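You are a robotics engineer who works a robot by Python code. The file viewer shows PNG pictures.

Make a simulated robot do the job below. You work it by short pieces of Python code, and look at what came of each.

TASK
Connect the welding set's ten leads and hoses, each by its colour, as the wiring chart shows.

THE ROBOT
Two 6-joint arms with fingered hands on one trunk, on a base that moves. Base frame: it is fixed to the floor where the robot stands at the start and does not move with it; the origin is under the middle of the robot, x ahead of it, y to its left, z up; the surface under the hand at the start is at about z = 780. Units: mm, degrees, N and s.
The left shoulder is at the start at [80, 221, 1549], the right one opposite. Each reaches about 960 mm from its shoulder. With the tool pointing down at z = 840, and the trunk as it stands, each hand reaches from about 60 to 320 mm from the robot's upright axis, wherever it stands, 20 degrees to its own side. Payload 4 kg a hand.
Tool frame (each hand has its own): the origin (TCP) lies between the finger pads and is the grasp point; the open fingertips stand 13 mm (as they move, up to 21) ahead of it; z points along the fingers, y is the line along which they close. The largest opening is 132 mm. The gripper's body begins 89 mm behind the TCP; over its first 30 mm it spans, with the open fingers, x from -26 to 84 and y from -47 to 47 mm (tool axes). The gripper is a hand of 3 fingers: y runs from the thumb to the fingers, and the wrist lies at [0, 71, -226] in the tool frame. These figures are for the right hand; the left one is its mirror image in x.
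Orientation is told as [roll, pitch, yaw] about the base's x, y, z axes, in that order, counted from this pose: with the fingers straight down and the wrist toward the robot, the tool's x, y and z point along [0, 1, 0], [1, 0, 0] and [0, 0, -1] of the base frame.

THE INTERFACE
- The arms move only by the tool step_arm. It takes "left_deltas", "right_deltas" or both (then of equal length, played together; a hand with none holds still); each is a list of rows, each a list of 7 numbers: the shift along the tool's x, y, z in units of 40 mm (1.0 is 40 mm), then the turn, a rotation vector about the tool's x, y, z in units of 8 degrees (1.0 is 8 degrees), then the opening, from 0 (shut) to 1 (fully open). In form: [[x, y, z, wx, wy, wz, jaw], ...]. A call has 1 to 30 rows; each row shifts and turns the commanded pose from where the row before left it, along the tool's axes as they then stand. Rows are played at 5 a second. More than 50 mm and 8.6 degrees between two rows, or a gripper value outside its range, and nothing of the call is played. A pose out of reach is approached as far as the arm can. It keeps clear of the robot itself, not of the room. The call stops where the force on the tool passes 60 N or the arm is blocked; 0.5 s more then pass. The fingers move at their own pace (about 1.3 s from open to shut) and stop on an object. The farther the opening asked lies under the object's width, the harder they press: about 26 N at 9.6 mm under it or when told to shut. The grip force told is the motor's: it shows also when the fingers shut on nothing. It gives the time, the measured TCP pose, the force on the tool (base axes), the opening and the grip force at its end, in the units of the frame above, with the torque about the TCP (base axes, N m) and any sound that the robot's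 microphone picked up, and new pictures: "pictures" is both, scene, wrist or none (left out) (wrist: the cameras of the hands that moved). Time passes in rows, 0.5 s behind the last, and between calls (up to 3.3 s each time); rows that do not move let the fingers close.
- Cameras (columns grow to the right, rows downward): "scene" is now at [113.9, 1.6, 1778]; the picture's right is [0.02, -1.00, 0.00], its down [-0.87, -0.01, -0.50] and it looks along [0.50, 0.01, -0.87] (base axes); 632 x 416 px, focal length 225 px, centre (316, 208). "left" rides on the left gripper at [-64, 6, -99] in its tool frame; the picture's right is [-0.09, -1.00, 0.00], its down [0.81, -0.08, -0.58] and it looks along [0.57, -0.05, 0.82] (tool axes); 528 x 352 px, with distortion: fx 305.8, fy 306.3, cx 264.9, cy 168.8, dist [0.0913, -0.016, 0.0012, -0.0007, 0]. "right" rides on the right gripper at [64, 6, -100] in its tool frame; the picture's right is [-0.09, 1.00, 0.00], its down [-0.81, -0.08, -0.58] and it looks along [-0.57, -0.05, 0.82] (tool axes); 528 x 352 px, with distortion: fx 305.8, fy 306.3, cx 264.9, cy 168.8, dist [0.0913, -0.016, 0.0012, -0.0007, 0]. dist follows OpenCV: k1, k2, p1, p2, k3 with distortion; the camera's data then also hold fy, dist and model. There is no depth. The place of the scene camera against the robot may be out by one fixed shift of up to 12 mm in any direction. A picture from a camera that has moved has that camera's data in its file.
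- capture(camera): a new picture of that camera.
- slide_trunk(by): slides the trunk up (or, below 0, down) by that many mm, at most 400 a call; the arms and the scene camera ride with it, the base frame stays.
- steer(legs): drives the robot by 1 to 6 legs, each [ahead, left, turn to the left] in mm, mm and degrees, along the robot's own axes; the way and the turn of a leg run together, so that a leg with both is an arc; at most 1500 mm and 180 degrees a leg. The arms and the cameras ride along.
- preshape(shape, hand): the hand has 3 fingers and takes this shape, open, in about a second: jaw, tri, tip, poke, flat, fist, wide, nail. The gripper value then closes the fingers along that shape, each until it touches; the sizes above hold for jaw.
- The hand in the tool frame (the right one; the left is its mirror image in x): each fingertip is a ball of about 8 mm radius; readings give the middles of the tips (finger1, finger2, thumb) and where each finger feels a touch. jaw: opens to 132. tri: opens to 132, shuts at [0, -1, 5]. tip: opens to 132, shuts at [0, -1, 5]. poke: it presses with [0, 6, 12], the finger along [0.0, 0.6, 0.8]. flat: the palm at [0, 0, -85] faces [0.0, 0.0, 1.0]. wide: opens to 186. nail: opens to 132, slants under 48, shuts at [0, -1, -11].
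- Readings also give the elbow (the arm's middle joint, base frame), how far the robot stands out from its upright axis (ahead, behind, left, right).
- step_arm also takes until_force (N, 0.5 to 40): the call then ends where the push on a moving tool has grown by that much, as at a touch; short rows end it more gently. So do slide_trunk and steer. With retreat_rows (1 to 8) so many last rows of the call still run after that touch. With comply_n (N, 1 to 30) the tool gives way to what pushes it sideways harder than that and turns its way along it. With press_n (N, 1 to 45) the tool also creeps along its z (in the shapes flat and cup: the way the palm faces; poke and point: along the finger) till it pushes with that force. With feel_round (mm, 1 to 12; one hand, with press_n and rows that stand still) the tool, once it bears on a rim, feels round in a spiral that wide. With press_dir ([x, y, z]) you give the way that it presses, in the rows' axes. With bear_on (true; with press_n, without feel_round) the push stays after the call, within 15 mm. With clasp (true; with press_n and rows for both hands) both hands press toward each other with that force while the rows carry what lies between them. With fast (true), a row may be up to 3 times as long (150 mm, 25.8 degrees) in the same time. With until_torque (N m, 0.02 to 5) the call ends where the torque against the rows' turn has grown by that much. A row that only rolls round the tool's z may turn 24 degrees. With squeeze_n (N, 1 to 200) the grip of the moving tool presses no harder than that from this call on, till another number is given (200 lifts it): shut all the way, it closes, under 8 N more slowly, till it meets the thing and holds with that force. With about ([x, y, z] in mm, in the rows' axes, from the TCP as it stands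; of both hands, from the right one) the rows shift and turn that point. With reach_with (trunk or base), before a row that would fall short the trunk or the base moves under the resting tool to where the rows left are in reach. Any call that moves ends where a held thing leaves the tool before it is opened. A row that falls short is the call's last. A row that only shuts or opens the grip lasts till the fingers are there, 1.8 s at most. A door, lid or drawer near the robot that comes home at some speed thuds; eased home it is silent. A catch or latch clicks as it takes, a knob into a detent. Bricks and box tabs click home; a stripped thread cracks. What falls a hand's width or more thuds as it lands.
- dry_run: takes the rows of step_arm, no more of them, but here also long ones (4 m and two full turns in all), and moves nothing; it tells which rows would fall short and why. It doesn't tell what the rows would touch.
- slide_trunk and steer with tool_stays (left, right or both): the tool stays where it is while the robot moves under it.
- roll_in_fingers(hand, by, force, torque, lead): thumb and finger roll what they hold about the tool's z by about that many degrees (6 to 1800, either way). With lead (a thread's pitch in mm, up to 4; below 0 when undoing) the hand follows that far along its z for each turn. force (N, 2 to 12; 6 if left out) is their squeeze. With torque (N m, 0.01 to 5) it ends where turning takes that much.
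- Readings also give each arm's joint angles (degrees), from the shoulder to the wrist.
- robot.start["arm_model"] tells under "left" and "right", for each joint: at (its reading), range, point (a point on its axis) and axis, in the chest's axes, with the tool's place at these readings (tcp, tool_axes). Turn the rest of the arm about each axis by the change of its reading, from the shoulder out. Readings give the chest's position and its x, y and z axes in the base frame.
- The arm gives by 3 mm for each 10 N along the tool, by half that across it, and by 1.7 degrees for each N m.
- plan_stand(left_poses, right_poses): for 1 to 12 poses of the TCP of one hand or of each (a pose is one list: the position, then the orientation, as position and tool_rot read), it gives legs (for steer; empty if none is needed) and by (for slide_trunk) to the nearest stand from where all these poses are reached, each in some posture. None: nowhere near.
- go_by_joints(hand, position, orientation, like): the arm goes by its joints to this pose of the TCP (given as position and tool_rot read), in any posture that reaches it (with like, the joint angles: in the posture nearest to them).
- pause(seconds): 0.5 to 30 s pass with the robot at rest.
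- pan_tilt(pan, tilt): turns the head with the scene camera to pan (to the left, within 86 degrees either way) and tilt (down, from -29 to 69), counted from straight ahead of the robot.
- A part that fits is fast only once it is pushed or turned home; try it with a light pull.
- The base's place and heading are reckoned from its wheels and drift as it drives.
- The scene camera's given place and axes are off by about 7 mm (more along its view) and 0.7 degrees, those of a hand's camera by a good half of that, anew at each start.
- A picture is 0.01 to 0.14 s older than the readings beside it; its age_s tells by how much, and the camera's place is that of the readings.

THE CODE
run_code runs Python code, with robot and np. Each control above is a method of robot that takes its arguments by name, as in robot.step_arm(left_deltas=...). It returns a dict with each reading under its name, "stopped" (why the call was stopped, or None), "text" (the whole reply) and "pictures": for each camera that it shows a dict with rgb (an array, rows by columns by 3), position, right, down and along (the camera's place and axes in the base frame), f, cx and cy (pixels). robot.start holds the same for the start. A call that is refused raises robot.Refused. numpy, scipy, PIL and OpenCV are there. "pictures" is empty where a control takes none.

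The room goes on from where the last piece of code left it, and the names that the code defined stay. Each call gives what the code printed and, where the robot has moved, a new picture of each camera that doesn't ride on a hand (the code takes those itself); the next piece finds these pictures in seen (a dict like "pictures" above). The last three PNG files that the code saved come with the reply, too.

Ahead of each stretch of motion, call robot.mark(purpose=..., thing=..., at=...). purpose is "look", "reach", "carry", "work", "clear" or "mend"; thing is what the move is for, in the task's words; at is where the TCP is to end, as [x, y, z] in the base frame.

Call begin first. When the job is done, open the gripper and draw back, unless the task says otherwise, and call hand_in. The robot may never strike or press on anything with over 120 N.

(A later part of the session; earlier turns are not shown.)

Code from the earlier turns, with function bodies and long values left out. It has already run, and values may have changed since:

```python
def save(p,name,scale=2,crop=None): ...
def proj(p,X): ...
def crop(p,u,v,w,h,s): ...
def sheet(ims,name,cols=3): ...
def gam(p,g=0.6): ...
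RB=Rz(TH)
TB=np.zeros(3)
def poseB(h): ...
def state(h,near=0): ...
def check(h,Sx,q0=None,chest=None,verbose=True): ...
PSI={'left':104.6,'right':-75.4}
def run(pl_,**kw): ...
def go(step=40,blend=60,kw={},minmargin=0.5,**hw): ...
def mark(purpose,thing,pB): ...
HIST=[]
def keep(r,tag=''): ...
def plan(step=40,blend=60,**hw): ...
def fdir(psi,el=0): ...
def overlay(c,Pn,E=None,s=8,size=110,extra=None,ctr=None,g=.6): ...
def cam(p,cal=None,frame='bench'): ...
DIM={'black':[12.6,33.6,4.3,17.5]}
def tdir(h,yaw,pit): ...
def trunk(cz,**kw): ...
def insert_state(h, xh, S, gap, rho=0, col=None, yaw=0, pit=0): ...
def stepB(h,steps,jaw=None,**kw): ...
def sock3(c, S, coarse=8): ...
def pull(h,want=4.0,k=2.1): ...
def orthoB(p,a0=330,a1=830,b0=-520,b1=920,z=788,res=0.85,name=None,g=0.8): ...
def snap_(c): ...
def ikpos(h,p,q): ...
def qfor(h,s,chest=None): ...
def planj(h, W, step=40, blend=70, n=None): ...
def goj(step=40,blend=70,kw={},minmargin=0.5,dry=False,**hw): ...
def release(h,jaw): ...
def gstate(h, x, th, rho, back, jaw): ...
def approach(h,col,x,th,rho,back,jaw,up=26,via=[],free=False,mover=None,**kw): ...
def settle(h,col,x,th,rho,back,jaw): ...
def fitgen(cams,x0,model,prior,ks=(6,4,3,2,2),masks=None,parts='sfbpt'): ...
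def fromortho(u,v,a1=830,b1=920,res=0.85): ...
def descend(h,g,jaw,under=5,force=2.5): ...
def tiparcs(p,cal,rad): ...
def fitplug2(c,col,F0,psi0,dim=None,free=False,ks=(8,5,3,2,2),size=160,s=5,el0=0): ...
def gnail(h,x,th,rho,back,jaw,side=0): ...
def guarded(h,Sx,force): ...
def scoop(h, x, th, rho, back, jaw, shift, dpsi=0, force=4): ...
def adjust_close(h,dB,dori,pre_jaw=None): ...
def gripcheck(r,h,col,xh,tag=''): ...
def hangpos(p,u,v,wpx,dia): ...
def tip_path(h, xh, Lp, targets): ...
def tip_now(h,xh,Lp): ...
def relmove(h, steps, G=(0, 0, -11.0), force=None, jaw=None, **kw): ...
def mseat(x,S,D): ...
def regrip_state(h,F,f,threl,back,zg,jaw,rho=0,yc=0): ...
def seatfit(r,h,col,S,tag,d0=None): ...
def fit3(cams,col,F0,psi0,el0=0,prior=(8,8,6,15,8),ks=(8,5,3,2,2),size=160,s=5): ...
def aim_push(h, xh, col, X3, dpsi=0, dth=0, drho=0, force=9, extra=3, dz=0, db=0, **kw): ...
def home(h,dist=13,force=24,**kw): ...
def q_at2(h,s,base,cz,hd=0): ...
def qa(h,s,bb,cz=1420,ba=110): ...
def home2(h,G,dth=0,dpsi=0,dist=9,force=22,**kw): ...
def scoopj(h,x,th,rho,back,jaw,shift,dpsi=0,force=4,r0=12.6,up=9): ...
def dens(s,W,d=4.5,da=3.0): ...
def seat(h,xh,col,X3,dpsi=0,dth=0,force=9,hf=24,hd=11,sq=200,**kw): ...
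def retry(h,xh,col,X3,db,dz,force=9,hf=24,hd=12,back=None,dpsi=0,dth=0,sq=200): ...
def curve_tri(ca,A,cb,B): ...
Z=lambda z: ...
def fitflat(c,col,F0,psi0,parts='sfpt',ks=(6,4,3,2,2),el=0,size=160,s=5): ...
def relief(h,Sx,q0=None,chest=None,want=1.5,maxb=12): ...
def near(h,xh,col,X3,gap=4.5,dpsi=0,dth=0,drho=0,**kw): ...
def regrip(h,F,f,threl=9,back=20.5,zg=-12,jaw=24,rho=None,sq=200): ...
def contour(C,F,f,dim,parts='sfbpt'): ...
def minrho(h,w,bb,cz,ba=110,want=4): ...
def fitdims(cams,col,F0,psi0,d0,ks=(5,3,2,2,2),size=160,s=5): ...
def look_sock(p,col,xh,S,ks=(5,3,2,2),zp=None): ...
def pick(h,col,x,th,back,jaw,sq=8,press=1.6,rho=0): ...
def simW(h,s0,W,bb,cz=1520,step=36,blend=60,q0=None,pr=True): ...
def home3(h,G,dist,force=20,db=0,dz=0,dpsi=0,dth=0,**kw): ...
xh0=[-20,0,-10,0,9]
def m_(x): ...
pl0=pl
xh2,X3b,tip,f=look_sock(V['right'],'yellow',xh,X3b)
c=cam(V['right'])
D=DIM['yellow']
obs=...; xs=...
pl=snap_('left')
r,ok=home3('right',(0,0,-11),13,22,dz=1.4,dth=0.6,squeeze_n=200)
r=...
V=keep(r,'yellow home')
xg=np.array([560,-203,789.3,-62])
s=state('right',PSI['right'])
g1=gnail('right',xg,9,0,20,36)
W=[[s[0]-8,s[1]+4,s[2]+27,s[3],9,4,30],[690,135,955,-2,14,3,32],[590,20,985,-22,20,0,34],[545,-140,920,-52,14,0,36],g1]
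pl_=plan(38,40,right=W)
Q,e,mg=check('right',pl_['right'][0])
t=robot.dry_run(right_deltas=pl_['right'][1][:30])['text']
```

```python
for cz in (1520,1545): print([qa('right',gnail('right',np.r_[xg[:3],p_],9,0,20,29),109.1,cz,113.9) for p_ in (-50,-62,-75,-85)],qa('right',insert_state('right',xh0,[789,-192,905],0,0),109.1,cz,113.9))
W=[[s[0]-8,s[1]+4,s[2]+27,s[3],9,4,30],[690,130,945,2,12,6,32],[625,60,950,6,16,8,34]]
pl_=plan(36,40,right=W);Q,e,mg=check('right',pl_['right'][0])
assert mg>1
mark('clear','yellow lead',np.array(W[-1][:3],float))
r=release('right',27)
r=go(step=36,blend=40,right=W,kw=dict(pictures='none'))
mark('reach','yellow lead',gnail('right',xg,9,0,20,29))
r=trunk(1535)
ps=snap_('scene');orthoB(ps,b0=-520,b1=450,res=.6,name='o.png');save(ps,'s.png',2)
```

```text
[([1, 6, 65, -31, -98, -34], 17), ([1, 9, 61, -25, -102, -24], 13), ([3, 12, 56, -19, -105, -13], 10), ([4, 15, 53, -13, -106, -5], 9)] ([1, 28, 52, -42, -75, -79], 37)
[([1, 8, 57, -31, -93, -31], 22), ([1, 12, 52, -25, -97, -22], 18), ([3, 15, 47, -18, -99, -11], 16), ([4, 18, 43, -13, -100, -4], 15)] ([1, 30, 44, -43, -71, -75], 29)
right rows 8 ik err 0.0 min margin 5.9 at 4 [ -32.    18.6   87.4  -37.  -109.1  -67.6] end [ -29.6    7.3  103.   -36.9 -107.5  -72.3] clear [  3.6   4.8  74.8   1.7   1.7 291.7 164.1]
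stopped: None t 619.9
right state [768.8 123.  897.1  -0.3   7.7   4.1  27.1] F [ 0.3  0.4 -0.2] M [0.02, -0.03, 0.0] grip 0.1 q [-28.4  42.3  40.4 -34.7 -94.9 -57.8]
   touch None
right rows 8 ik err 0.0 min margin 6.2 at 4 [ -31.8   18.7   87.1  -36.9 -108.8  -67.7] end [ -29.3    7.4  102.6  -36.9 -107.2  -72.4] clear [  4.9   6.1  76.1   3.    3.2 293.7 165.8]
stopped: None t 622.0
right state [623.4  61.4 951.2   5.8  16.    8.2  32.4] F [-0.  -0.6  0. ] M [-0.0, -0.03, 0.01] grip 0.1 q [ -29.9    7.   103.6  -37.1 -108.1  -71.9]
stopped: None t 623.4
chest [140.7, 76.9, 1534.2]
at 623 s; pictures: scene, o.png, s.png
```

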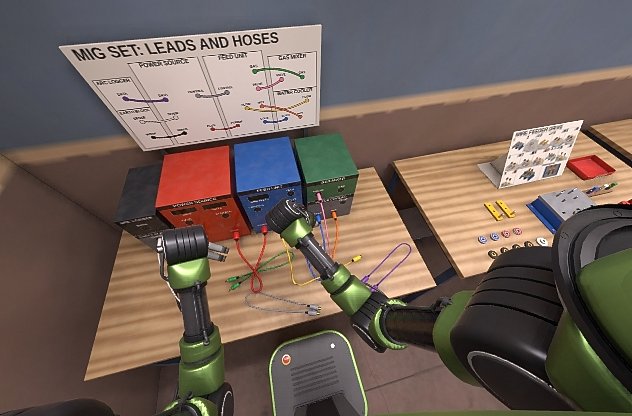

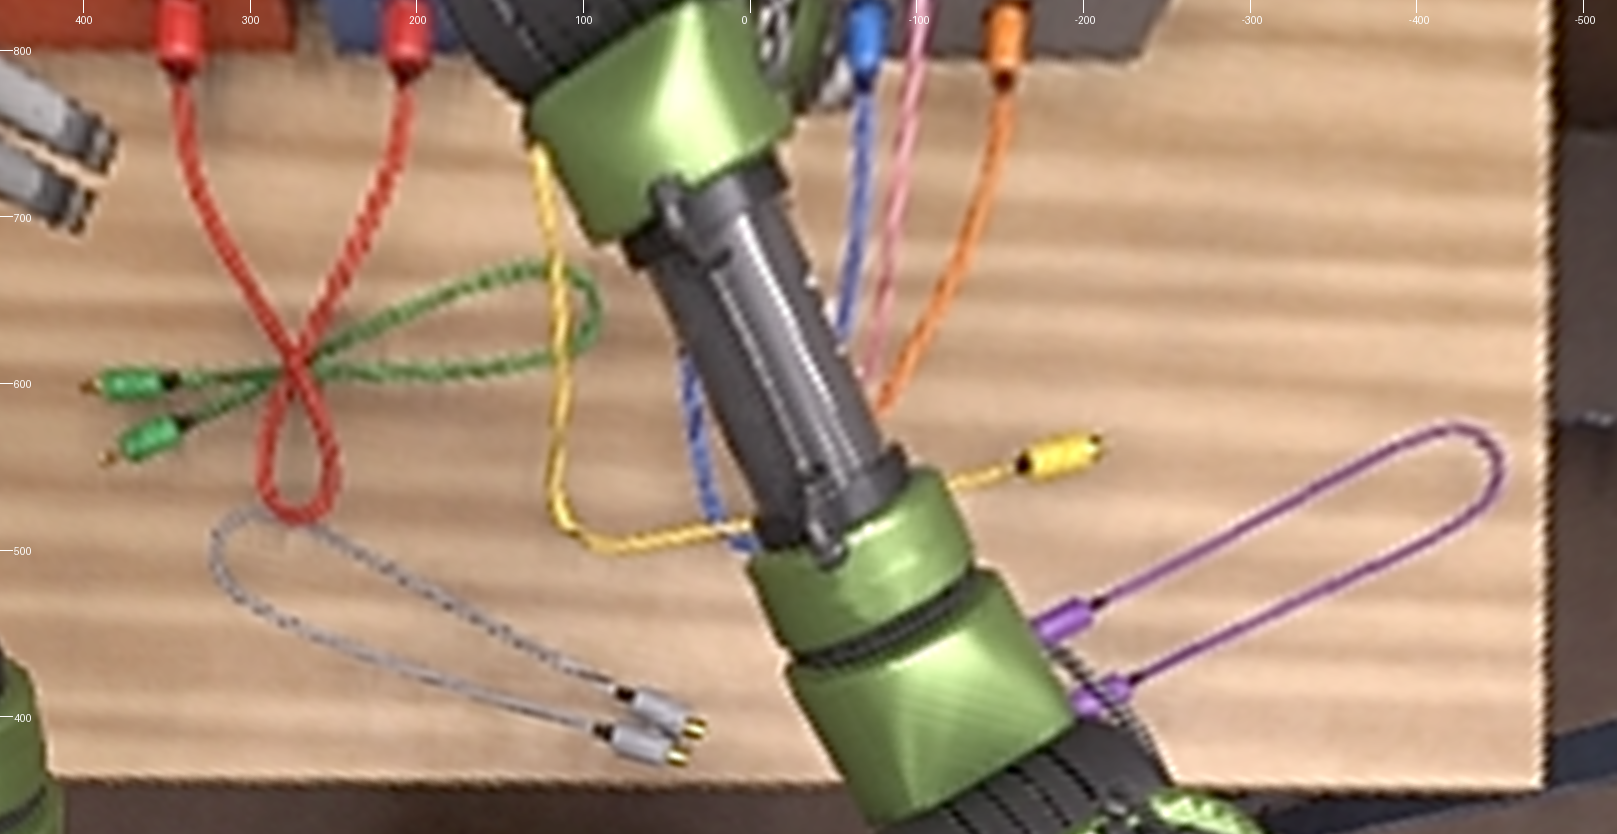

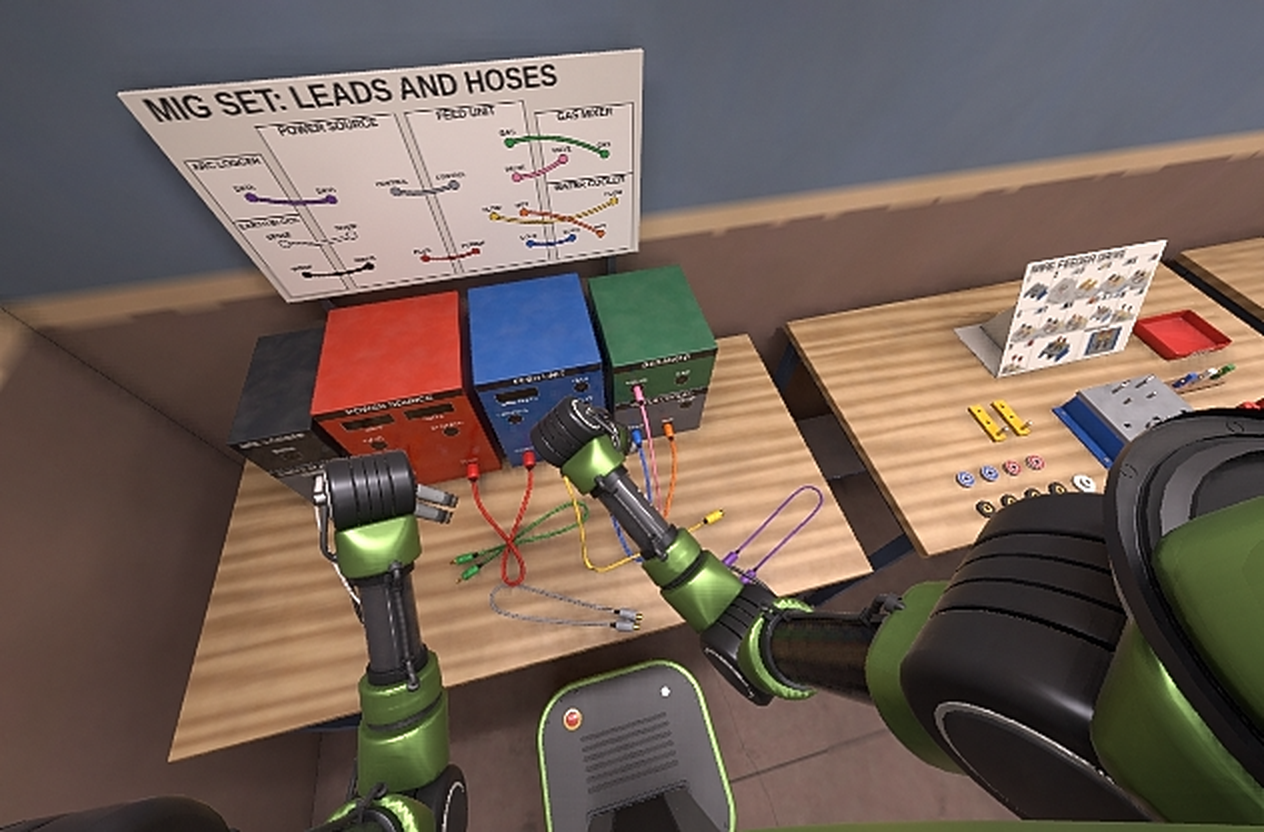

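```python
xg=np.array([555,-204,789.3,-77])
g1=gnail('right',xg,9,0,20,36);g1[2]+=40;g1[:3]-=5*fdir(xg[3])
pl_=goj(dry=True,right=[[585,-90,965],[552,-170,880],g1]);Sx=pl_['right'][0]
for s_ in Sx: print(s_[:6])
t=robot.dry_run(right_deltas=pl_['right'][1][:30])['text'];print(t[:200])
if t.startswith('every row'):
    r=run(pl_,pictures='wrist');V=keep(r,'pre yellow2');c=cam(V['right']);save(V['right'],'r.png',2)
    x,im2=fitplug2(c,'yellow',xg[:2],xg[3],ks=(20,14,10,6,4,3,2));print(x);sheet([im2],'z.png',1)
```

```text
right rows 13 ik err 0.0 min margin 4.0 at 12 [   2.3    9.9   64.2  -18.  -111.   -13.2] end [   2.3    9.9   64.2  -18.  -111.   -13.2] clear [168.9 176.9 227.3 150.1 124.3 434.2 293.9]
[ 619.9   53.5 1024.5    4.    16.1    8.6]
[ 614.7   32.1 1015.7   -1.3   16.6   10.1]
[ 607.7    3.6 1003.8   -8.7   16.9   11.9]
[600.8 -25.  992.  -16.5  16.9  13.5]
[593.7 -53.  979.1 -24.6  16.6  14.7]
[586.2 -79.5 964.  -32.8  15.8  15.4]
[ 578.2 -104.1  946.4  -41.1   14.8   15.5]
[ 569.9 -126.6  926.   -49.3   13.5   14.8]
[ 561.6 -146.8  903.3  -57.3   12.2   13.3]
[ 554.8 -164.   878.6  -64.9   11.1   10.9]
[ 550.9 -175.4  850.5  -71.5   10.1    7. ]
[ 550.  -179.7  827.2  -75.7    9.3    2.2]
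[ 549.7 -181.2  819.4  -77.     9.     0. ]
every row is in reach
right fingertips at the last pose, as now bent (base frame): [[515.0, -302.0, 828.0], [513.0, -326.0, 832.0], [464.0, -313.0, 832.0]]
stopped: None t 626.7
right state [ 552.8 -182.8  820.2  -76.9    9.5    0.2   33.8] F [-0.   0.4  0.4] M [-0.0, -0.02, -0.01] grip 0.1 q [   2.4    9.2   65.7  -18.4 -111.2  -13.3]
[ 552.8 -202.2  789.4  -75.6    0.1]
at 627 s; pictures: scene, r.png, z.png
```

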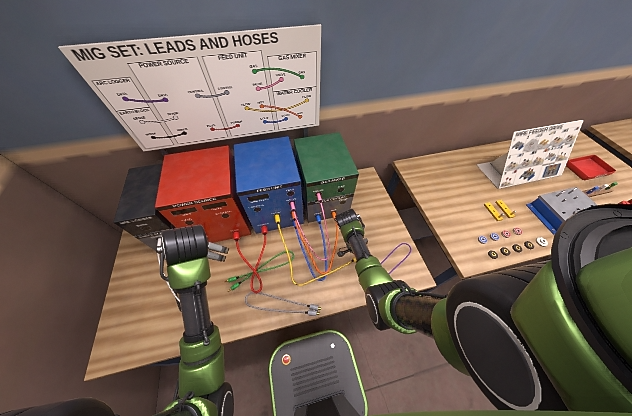

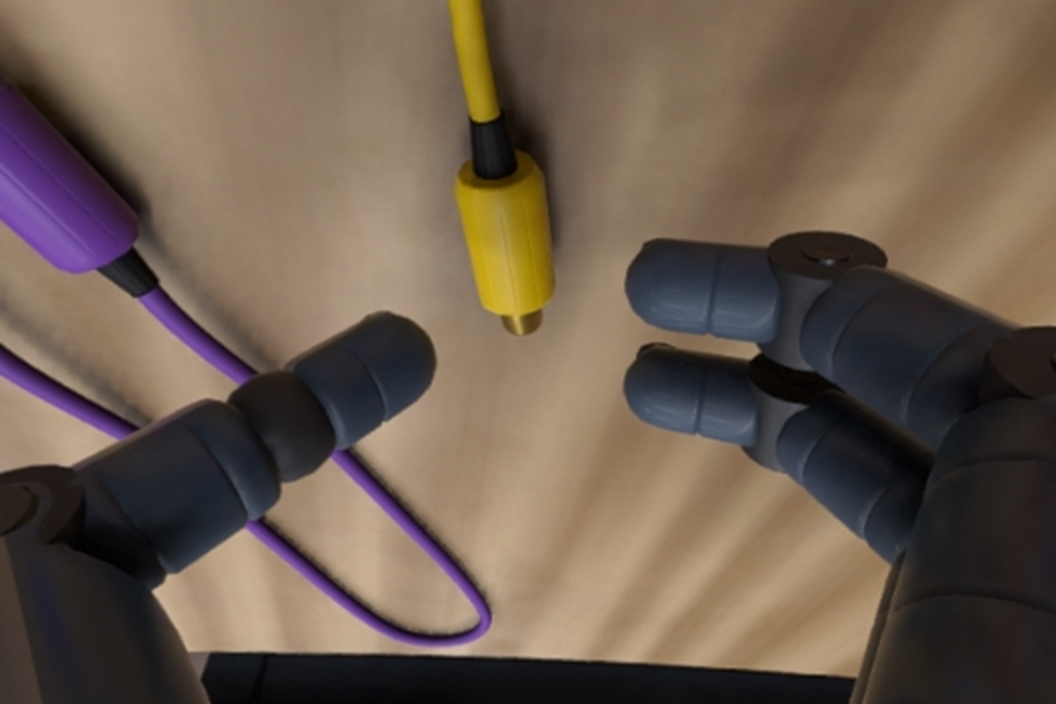

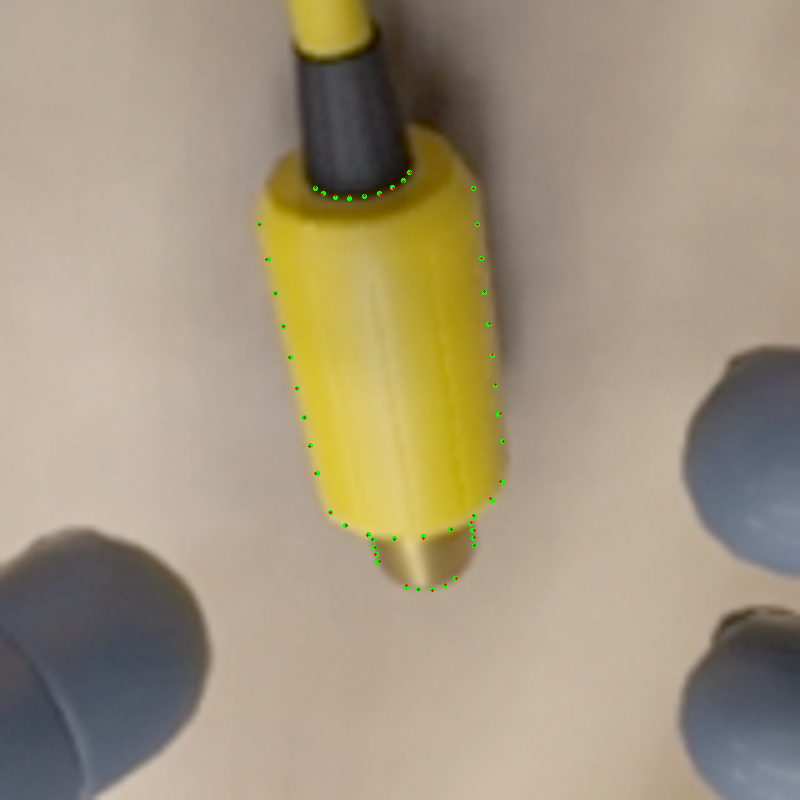

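```python
xs=x.copy();xs[4]=0
xh=pick('right','yellow',xs,9.5,21.0,29,sq=11,press=1.5);print(xh)
```

```text
right rows 14 ik err 0.0 min margin 5.2 at 0 [   2.4   10.5   62.6  -18.5 -109.8  -13. ] end [   2.3   13.8   50.4  -18.4 -101.1  -11. ] clear [207.8 175.4 225.8 217.9 123.2 412.2 283.5]
stopped: stopped in row 13 (right hand): the force on the tool changed by as much as was asked; the commanded pose now lies on the row's line, as far along as the tool got t 629.8
   stopped in row 13 (right hand): the force on the tool changed by as much as was asked; the commanded pose now lies on the row's line, as far along as the tool got
right state [ 548.5 -182.7  780.4  -75.6    9.3    0.    28.6] F [-0.2 -0.3  1.6] M [-0.01, 0.04, 0.03] grip 0.1 q [   2.2   11.9   54.5  -18.2 -103.1  -11.6]
   touch [[16.1, 16.5, -2.6], None, [5.2, -23.5, -0.8]]
[ 553.1 -203.3  789.9  -75.7    1. ]
   along -34.5 side 22.6 up -0.5
   along -11.2 side 23.8 up 3.7
   along -22.8 side -22.8 up 1.7
tip heights [789.4 793.6 791.6]
stopped: stopped in row 4 (right hand): the held thing left the tool; the commanded pose is now the measured one t 630.9
   stopped in row 4 (right hand): the held thing left the tool; the commanded pose is now the measured one
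right state [ 549.9 -184.2  777.8  -75.6    9.3    0.    20.1] F [ 0.  -0.5 -1.2] M [0.01, -0.01, -0.01] grip 9.5 q [   2.4   12.1   53.9  -18.3 -102.7  -11.7]
   touch [[11.6, 10.3, -11.4], [-11.9, 10.8, -12.5], [0.1, -8.3, -13.7]] tips [[11.8, 17.1, -11.4], [-12.1, 17.0, -11.7], [0.1, -16.8, -14.1]] front 665.9
   inhand [-18.6   1.1  -9.7   0.5  11.3] axis beyond tips [-4.1, 0.8, 0.7] tips [[11.8, 17.1, -11.4], [-12.1, 17.0, -11.7], [0.1, -16.8, -14.1]] touch [[11.6, 10.3, -11.4], [-11.9, 10.8, -12.5], [0.1, -8.3, -13.7]]
[-18.6   1.1  -9.7   0.5  11.3]
at 631 s; pictures: scene, z2.png
```

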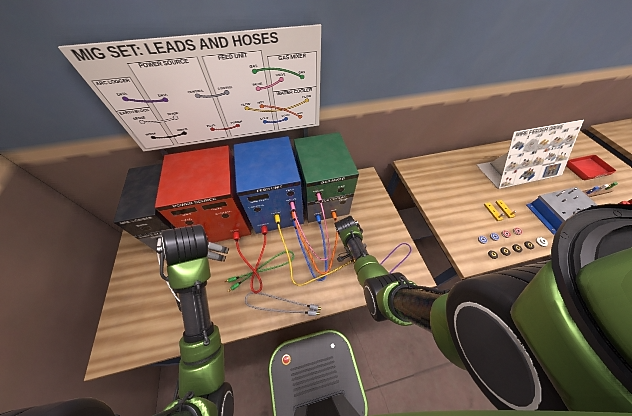

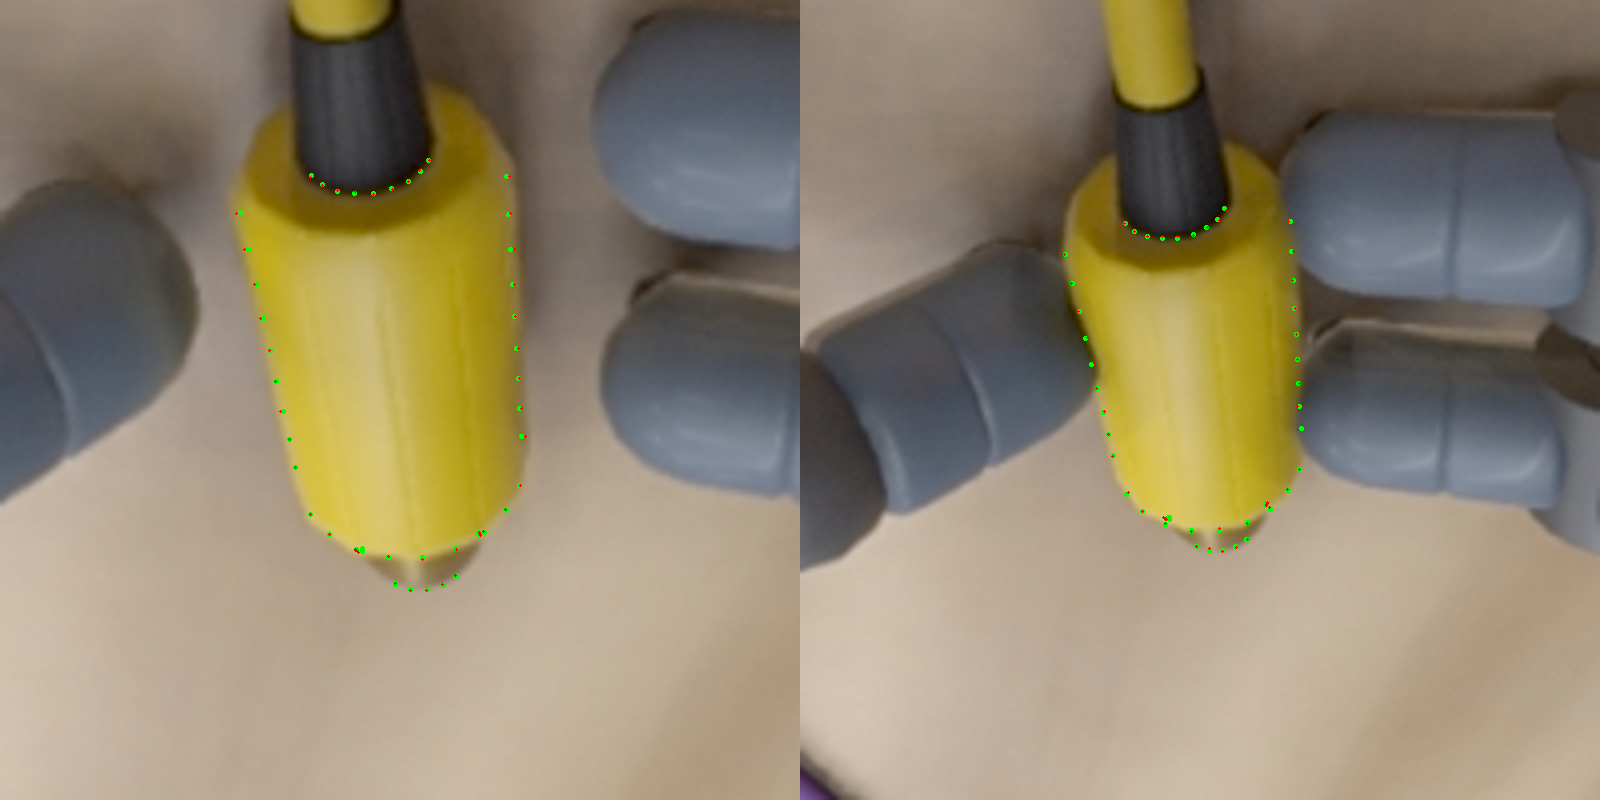

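```python
X3,gd,X,rr,_=sock3(cam(pl0),np.array([783,-190,905.]),coarse=14);print(X3,gd,X)
S=np.array([789,-192,905.])
xh=np.array([-19.5,1.1,-9.0,0.5,10.3])
gi=insert_state('right',xh,S,12.3+15,0,pit=0.5)
mark('carry','yellow lead',insert_state('right',xh,S,0,0))
s=state('right',PSI['right'])
W=[[s[0]+3,s[1]+2,s[2]+32,-70,12,0,0],[585,-178,945,-32,24,4,0],[680,-190,935,-8,15,0,0],gi]
pl_=plan(30,45,right=W);Q,e,mg=check('right',pl_['right'][0])
t=robot.dry_run(right_deltas=pl_['right'][1][:30])['text'];print(t[:200])
if t.startswith('every row'):
    r=run(pl_,pictures='both',squeeze_n=11)
    V=keep(r,'yellow2 pre');xh,X3,tip,f=look_sock(V['right'],'yellow',xh,S,ks=(8,5,3,2,2));save(V['right'],'r.png',2);print(r.get('right_touch'))
```

```text
[ 753.7 -173.3  937.6] 0.4583333333333333 [ 783.  -212.6  917.2]
right rows 18 ik err 0.0 min margin 6.4 at 3 [  -2.3    5.1   73.7  -29.2 -108.6  -23.5] end [  0.8  22.4  58.9 -41.6 -74.9 -77.7] clear [ 33.3  36.4 103.3  25.8  35.2 364.3 217.3]
every row is in reach
right fingertips at the last pose, as now bent (base frame): [[661.0, -353.0, 903.0], [684.0, -359.0, 907.0], [664.0, -388.0, 907.0]]
stopped: None t 635.0
right state [ 742.9 -194.1  893.7   -0.6   11.     0.2   17. ] F [-0.5  0.6 -0.6] M [-0.07, -0.03, -0.01] grip 8.3 q [  1.   21.1  61.5 -41.3 -75.5 -78.3]
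inhand [-19.7   0.5  -8.3  -1.3   8.2] | socket [ 789.  -186.7  902.6] by size [ 784.9 -186.7  905. ] good 0.81 | tip [ 772.5 -193.8  905.4] dir [-2.   2.8] | miss [16.5  7.1 -2.8] [12.5  7.1 -0.4]
[[12.2, 10.0, -11.5], [-11.7, 9.2, -10.7], [-0.6, -9.3, -12.8]]
at 635 s; pictures: scene, z.png, r.png
```

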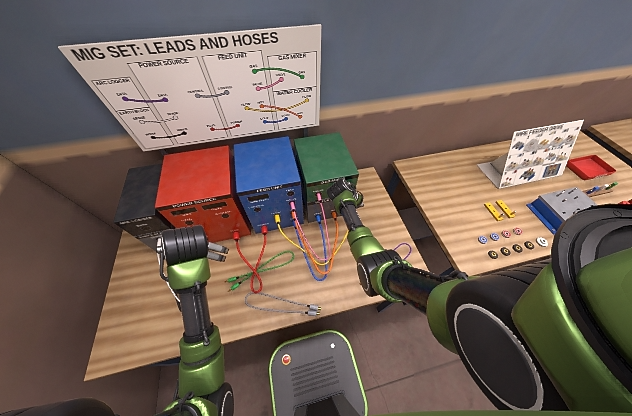

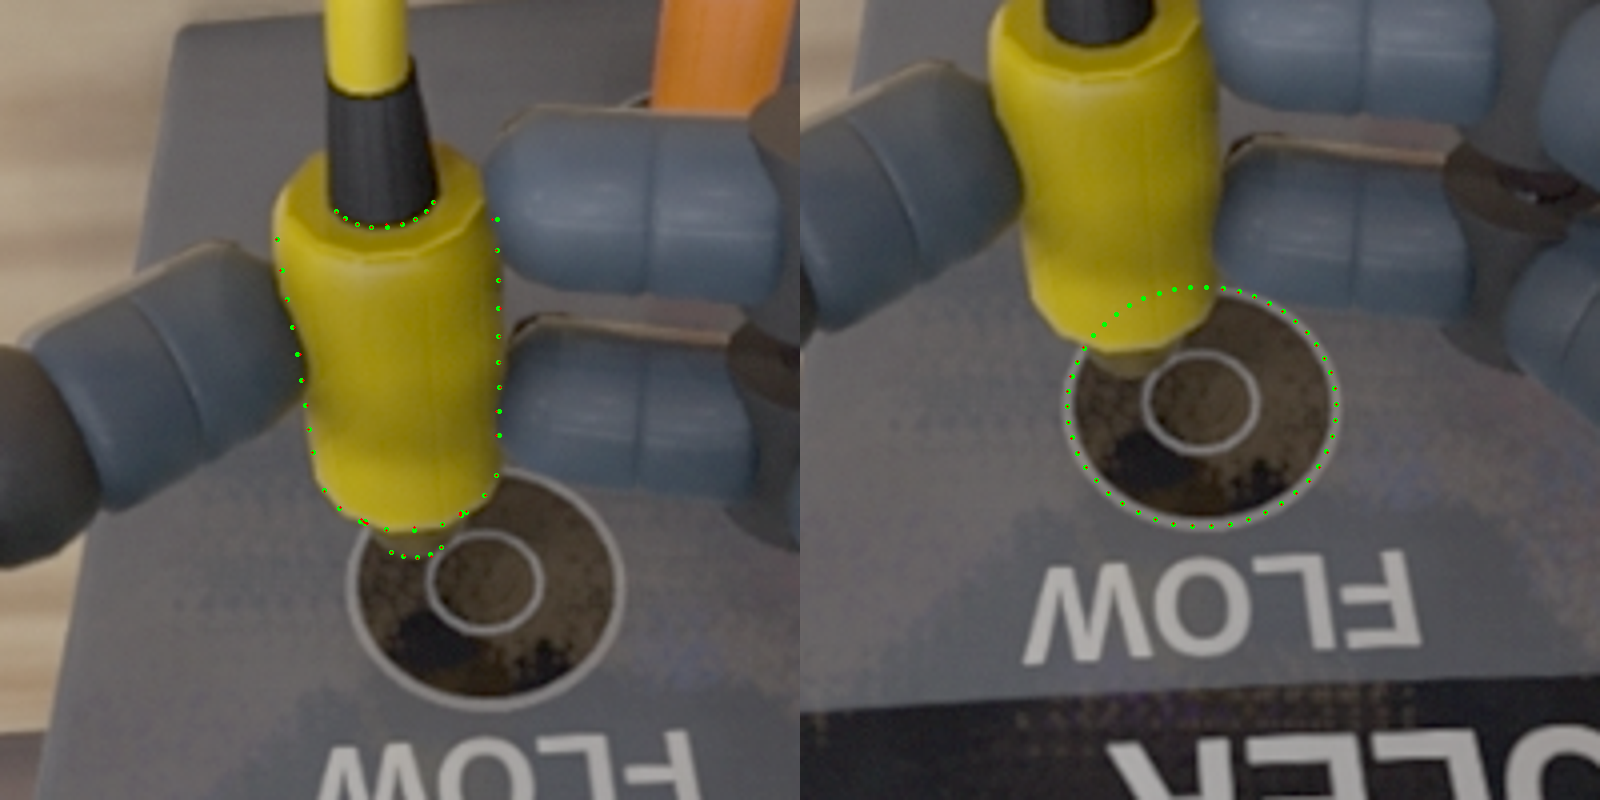

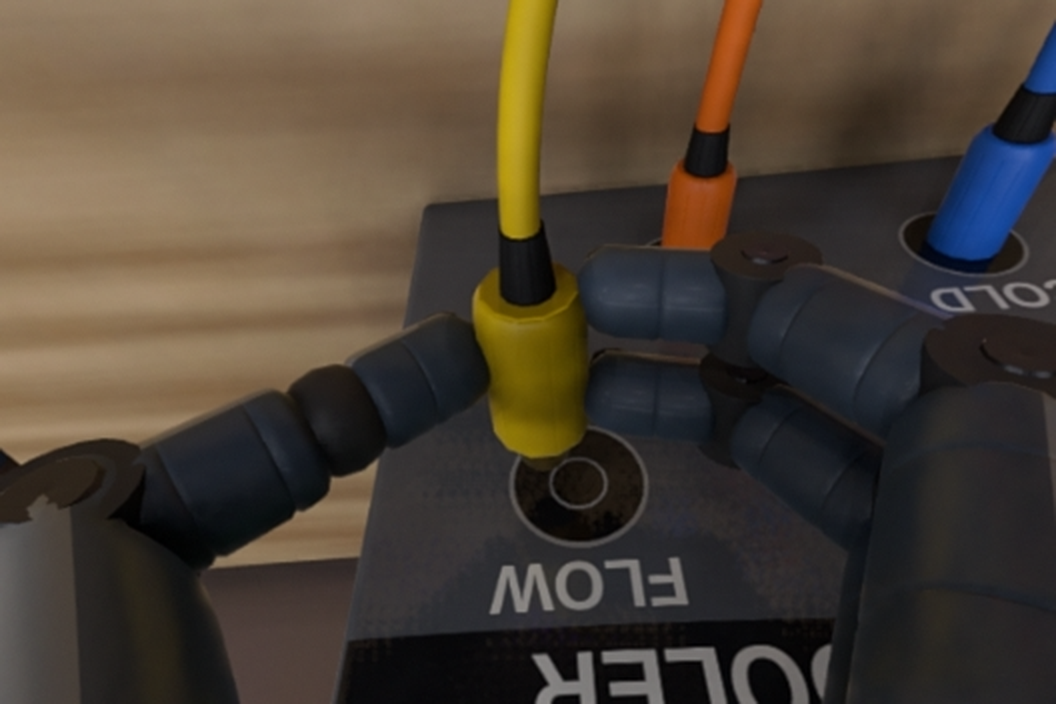

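```python
X3=np.array([785.3,-186.7,904.9])
mark('work','yellow lead',insert_state('right',xh,X3,0,0))
xh,X3b,tip,f=near('right',xh,'yellow',X3,4.0,dth=-2.4,dpsi=2.0)
u,v=proj(cam(HIST[-1]),X3b)[0];print(u,v);crop(gam(HIST[-1],.6),u,v,60,60,14).save('s.png')
```

```text
stopped: None t 636.1
right state [ 750.2 -187.5  892.2    1.2    8.4   -0.1   16.5] F [ 0.7 -0.4 -0.2] M [-0.02, -0.06, -0.02] grip 7.9 q [  0.3  24.   57.2 -41.3 -75.6 -79.9]
   touch [[11.3, 10.4, -10.9], [-10.7, 10.2, -11.0], [0.4, -8.5, -12.5]] tips [[12.2, 16.4, -11.7], [-12.0, 15.6, -11.6], [0.6, -16.1, -13.1]] front 769.9
inhand [-19.8   0.4  -8.7  -1.3   5.9] | socket [ 785.3 -186.8  904.3] by size [ 783.8 -186.7  905.3] good 0.77 | tip [ 780.3 -186.8  904.7] dir [-0.2  2.5] | miss [ 5.   0.  -0.5] [3.5 0.1 0.5]
271.4610186622599 234.35652727205104
at 636 s; pictures: scene, z.png, s.png
```

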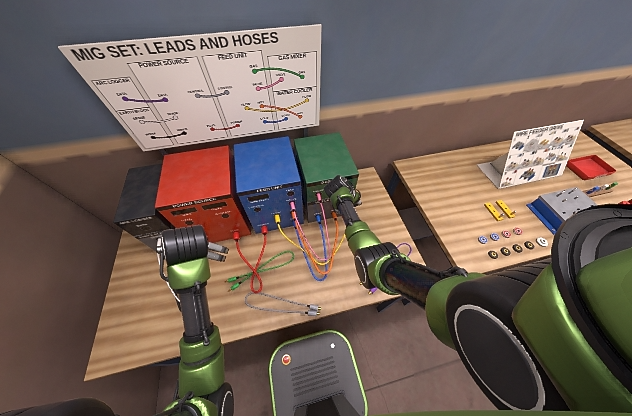

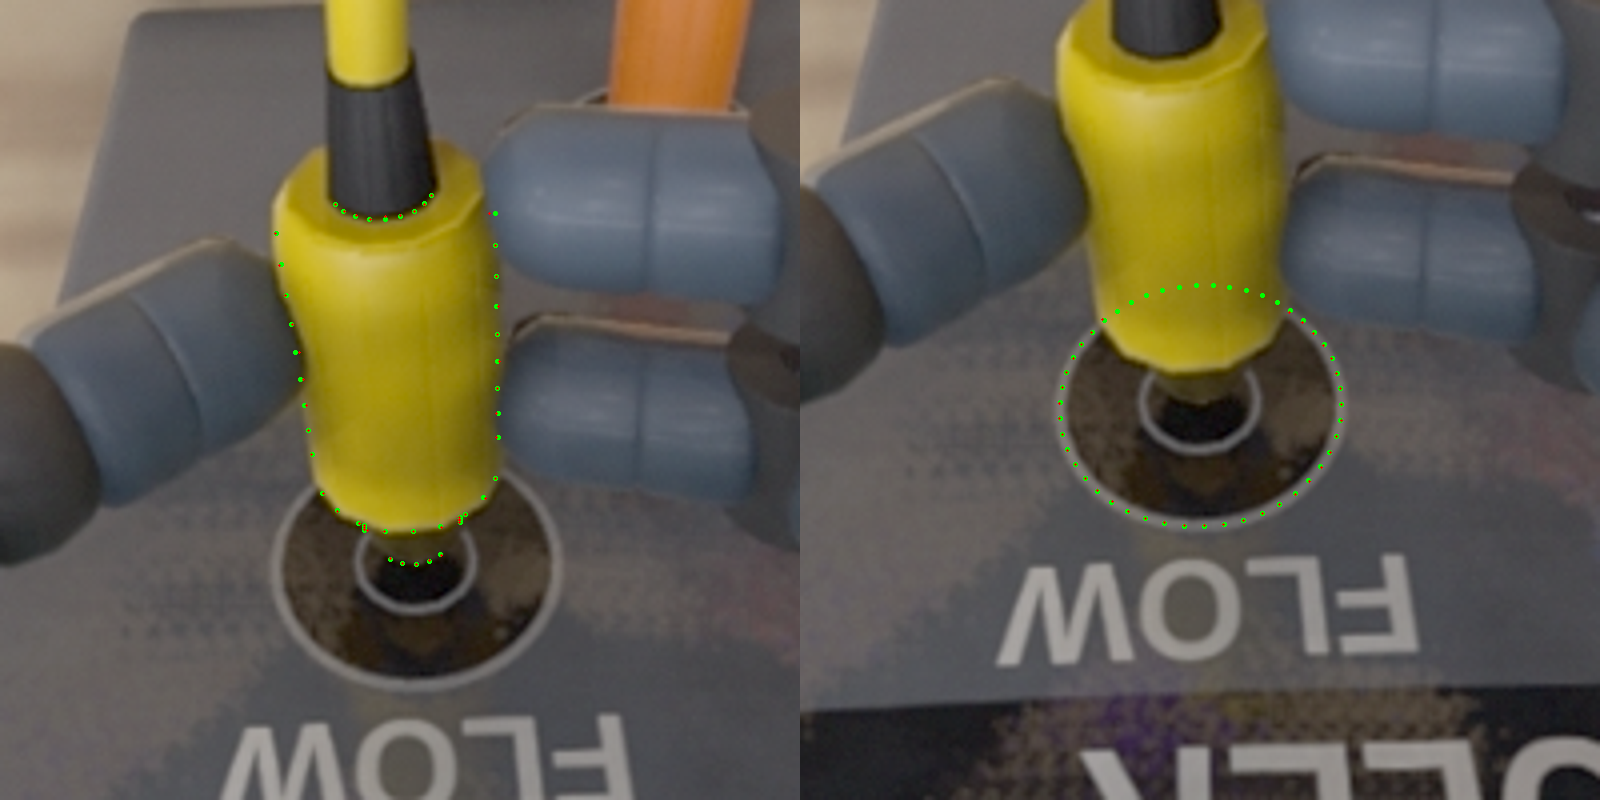

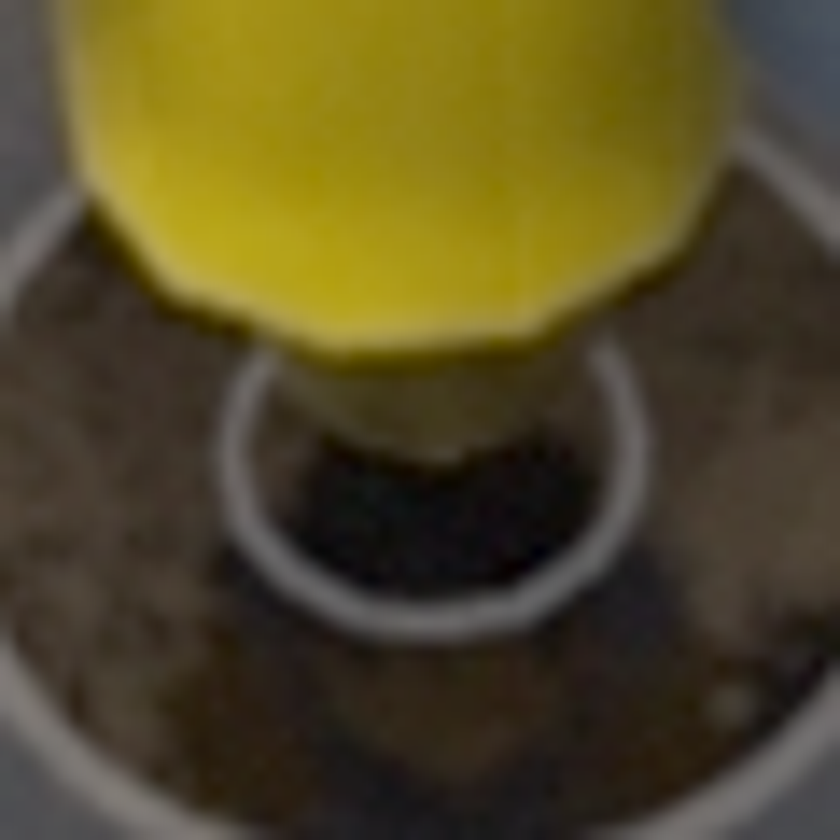

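```python
G=np.array(xh[:3])+tdir('right',xh[3],xh[4])*12.3
s0=state('right')
r=relmove('right',[[1.0,0,0.4,0,-0.6,0],[1.0,0,0.2,0,-0.5,0]]+[[1.3,0,0,0,0,0]]*3+[[1.8,0,0,0,0,0]]*7,G,8,squeeze_n=15)
d=state('right')[:3]-s0[:3];print(d)
V=keep(r,'yellow2 push');c=cam(V['right']);X3b=sock3(c,X3b)[0]
xs,sd,obs=fitgen([c],[7,0,3,0,0],lambda x:mseat(x,X3b,D),(3,4,6,.3,.3),(5,3,2,2),parts='sfb');print(xs,X3b)
overlay(c,contour(c['position'],*mseat(xs,X3b,D),'sfb')[0],obs[0][0],s=6,size=140).save('z.png')
if d[0]>8 and xs[0]>5 and 'snap' not in r['text']:
    r,ok=home3('right',(0,0,-11),13.5,22,dz=float(np.clip(xs[2]*0.37,0,1.6)),dth=0.6,squeeze_n=200)
    if ok: r=pull('right',4.6,2.2)
    V=keep(r,'yellow2 home');save(V['right'],'r.png',2)
```

```text
stopped: stopped in row 12 (right hand): the force on the tool changed by as much as was asked; the commanded pose now lies on the row's line, as far along as the tool got t 639.2
   stopped in row 12 (right hand): the force on the tool changed by as much as was asked; the commanded pose now lies on the row's line, as far along as the tool got
right state [ 763.5 -186.9  893.9    1.3    7.5    0.3   15.9] F [-2.2 -1.3 -1.4] M [0.01, -0.02, -0.09] grip 15.1 q [  0.3  27.4  52.  -41.2 -75.  -79.6]
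   touch [[10.6, 10.2, -11.1], [-10.3, 10.1, -11.2], [-0.5, -8.7, -13.2]] tips [[12.2, 16.4, -11.7], [-12.0, 15.6, -11.6], [-0.4, -14.8, -13.1]] front 784.0
[13.3  0.6  1.7]
[ 8.7 -0.9  3.8 -0.2 -0. ] [ 784.9 -186.4  905.3]
stopped: None t 641.6
   heard: snap
right state [ 769.6 -185.8  894.4    1.2    7.7    0.1   16.1] F [-17.8  -1.4   0.5] M [0.03, -0.17, -0.05] grip 26.3 q [  0.2  29.4  48.5 -41.6 -73.8 -78.4]
   touch [[11.2, 11.1, -12.0], [-12.1, 9.7, -11.4], [-0.1, -8.9, -14.3]] tips [[11.5, 16.3, -12.2], [-12.4, 14.5, -11.4], [-0.8, -13.4, -13.9]] front 790.9
   snapped True
stopped: None t 643.1
right state [ 767.6 -185.9  894.2    1.5    8.     0.2   15.8] F [ 1.5 -0.5 -4.8] M [-0.03, 0.01, -0.06] grip 26.4 q [  0.3  27.8  51.6 -41.4 -74.5 -79.2]
   touch [[11.0, 11.1, -12.3], [-10.8, 10.1, -10.7], [-0.2, -8.9, -12.6]]
   pull 1.5 N; moved -1.9
at 643 s; pictures: scene, z.png, r.png
```

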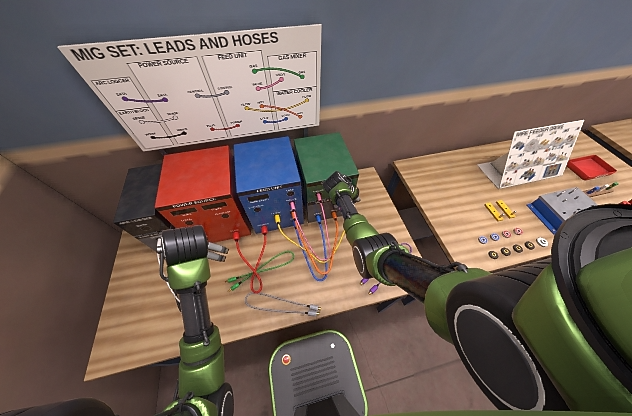

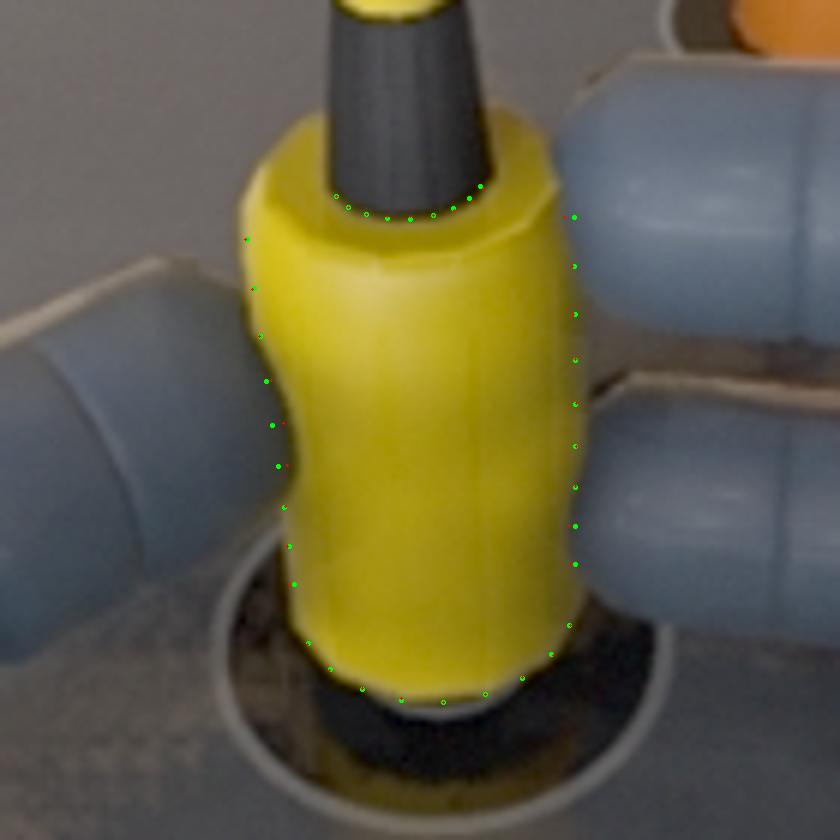

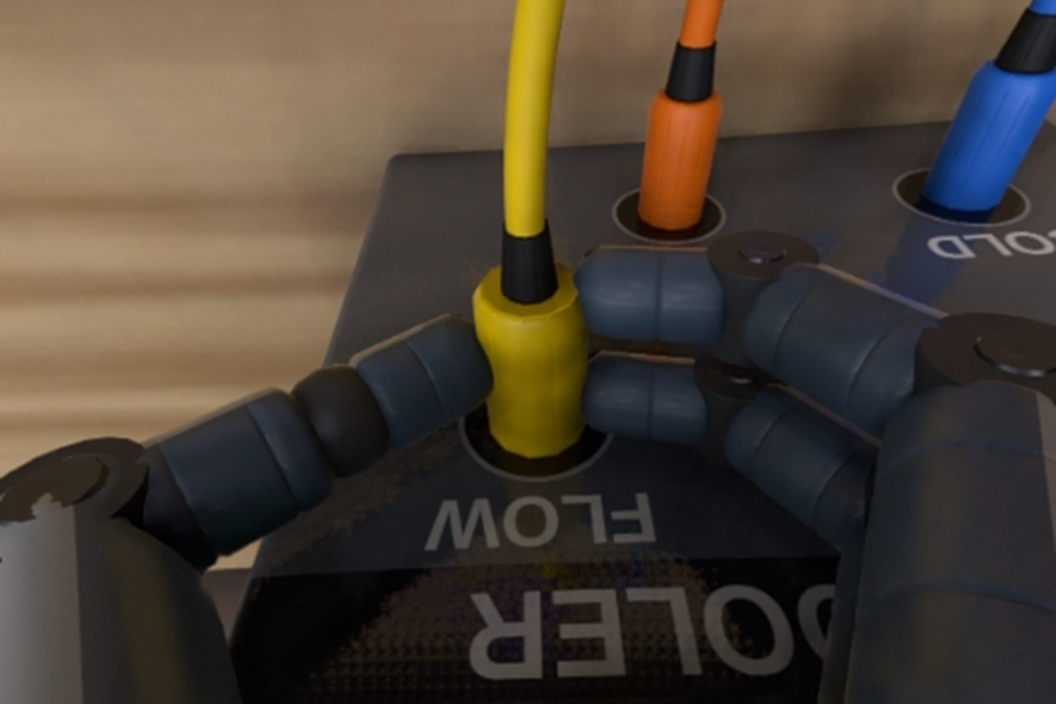

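```python
r=stepB('right',[[-1.6,0,-0.6],[0,0,0],[0,0,0]],pictures='both');V=keep(r,'yellow2 pull');c=cam(V['right']);X3b=sock3(c,X3b)[0]
xs,sd,obs=fitgen([c],[12,0,0,0,0],lambda x:mseat(x,X3b,D),(3,4,4,.3,.3),(5,3,2,2),parts='sfb');print(xs,X3b)
orthoB(V['scene'],b0=-520,b1=650,res=.7,name='o.png')
p0=dict(robot.start['pictures']['scene']);p0['RB']=RB;p0['TB']=TB
try: orthoB(HIST[0] if 'hand' not in HIST[0] else p0,name='s.png')
except Exception as e: print(e)
for bb in (109,160,210,254):
    print(bb,'green pick',[qa('right',gnail('right',np.array(x_),8,0,21,26),bb,1534,112) for x_ in ([592,390,788.4,92],[548,378,788.4,115])])
    print('    ins',qa('right',insert_state('right',xh0,[789,50,1045],0,0),bb,1534,112),qa('right',insert_state('right',xh0,[785,-165,1005],0,0),bb,1534,112))
    print('    2nd',[qa('right',gnail('right',np.array([600,-240,788.4,p_]),8,0,21,26),bb,1534,112) for p_ in (-50,-75,-90)])
    print('    grey',[qa('left',gnail('left',np.array([388,40,790,p_]),8,0,21,30),bb,1534,112) for p_ in (-105,-115)],[qa(h,insert_state(h,[20 if h=='left' else -20,0,-10,0,9],[789,b_,980],0,0),bb,1534,112) for h,b_ in (('left',320),('left',190),('right',190))])
```

```text
stopped: None t 643.8
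right state [ 767.4 -185.9  894.3    1.6    7.9    0.1   15.8] F [ 5.1 -1.9 -4.4] M [-0.02, 0.11, -0.06] grip 25.9 q [  0.2  27.6  52.  -41.4 -74.6 -79.3]
   touch [[10.3, 10.9, -12.5], [-11.6, 10.2, -12.0], [0.3, -8.9, -13.2]]
[14.2 -1.3  0.6 -0.3  0. ] [ 783.3 -185.7  905.2]
109 green pick [None, None]
    ins ([-23, 35, 61, -41, -103, -71], 12) ([-2, 26, 71, -40, -89, -87], 26)
    2nd [([6, 16, 48, -32, -90, -35], 25), ([7, 25, 33, -20, -95, -15], 18), ([9, 35, 15, -12, -89, -2], 0)]
    grey [([-58, -12, 81, -34, -39, -113], 49), ([-54, -12, 81, -24, -33, -132], 40)] [([-8, 28, 63, -41, -90, -79], 25), ([-21, 35, 52, -40, -94, -66], 21), None]
160 green pick [None, ([-49, 30, 24, -32, -18, -125], 9)]
    ins ([-18, 32, 67, -41, -102, -76], 13) ([4, 26, 71, -40, -86, -91], 29)
    2nd [([12, 18, 45, -35, -86, -40], 29), ([14, 29, 27, -24, -90, -18], 12), None]
    grey [([-63, -6, 75, -37, -42, -107], 44), ([-60, -6, 76, -29, -35, -124], 47)] [([-14, 30, 60, -41, -92, -74], 23), ([-26, 40, 42, -39, -94, -60], 21), ([-31, 54, 14, -38, -86, -48], -1)]
210 green pick [([-46, 31, 24, -50, -29, -93], 9), ([-45, 19, 44, -17, -24, -144], 28)]
    ins ([-14, 29, 71, -42, -100, -81], 15) ([9, 27, 69, -39, -82, -95], 33)
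    2nd [([19, 21, 40, -38, -82, -43], 25), None, None]
    grey [([-66, 1, 68, -39, -44, -103], 41), ([-64, 1, 68, -32, -37, -118], 43)] [([-18, 32, 55, -40, -94, -69], 21), ([-30, 49, 25, -38, -90, -52], 10), ([-27, 41, 40, -39, -94, -58], 21)]
254 green pick [([-43, 20, 42, -39, -32, -108], 27), ([-41, 12, 54, -9, -26, -155], 17)]
    ins ([-9, 28, 74, -41, -98, -85], 17) ([13, 28, 67, -38, -79, -98], 36)
    2nd [([24, 26, 32, -40, -76, -45], 17), None, None]
    grey [([-69, 8, 59, -41, -44, -99], 38), ([-67, 8, 60, -35, -37, -113], 40)] [([-22, 36, 49, -40, -94, -64], 21), None, ([-23, 36, 49, -40, -94, -64], 21)]
at 644 s; pictures: scene, o.png, s.png
```

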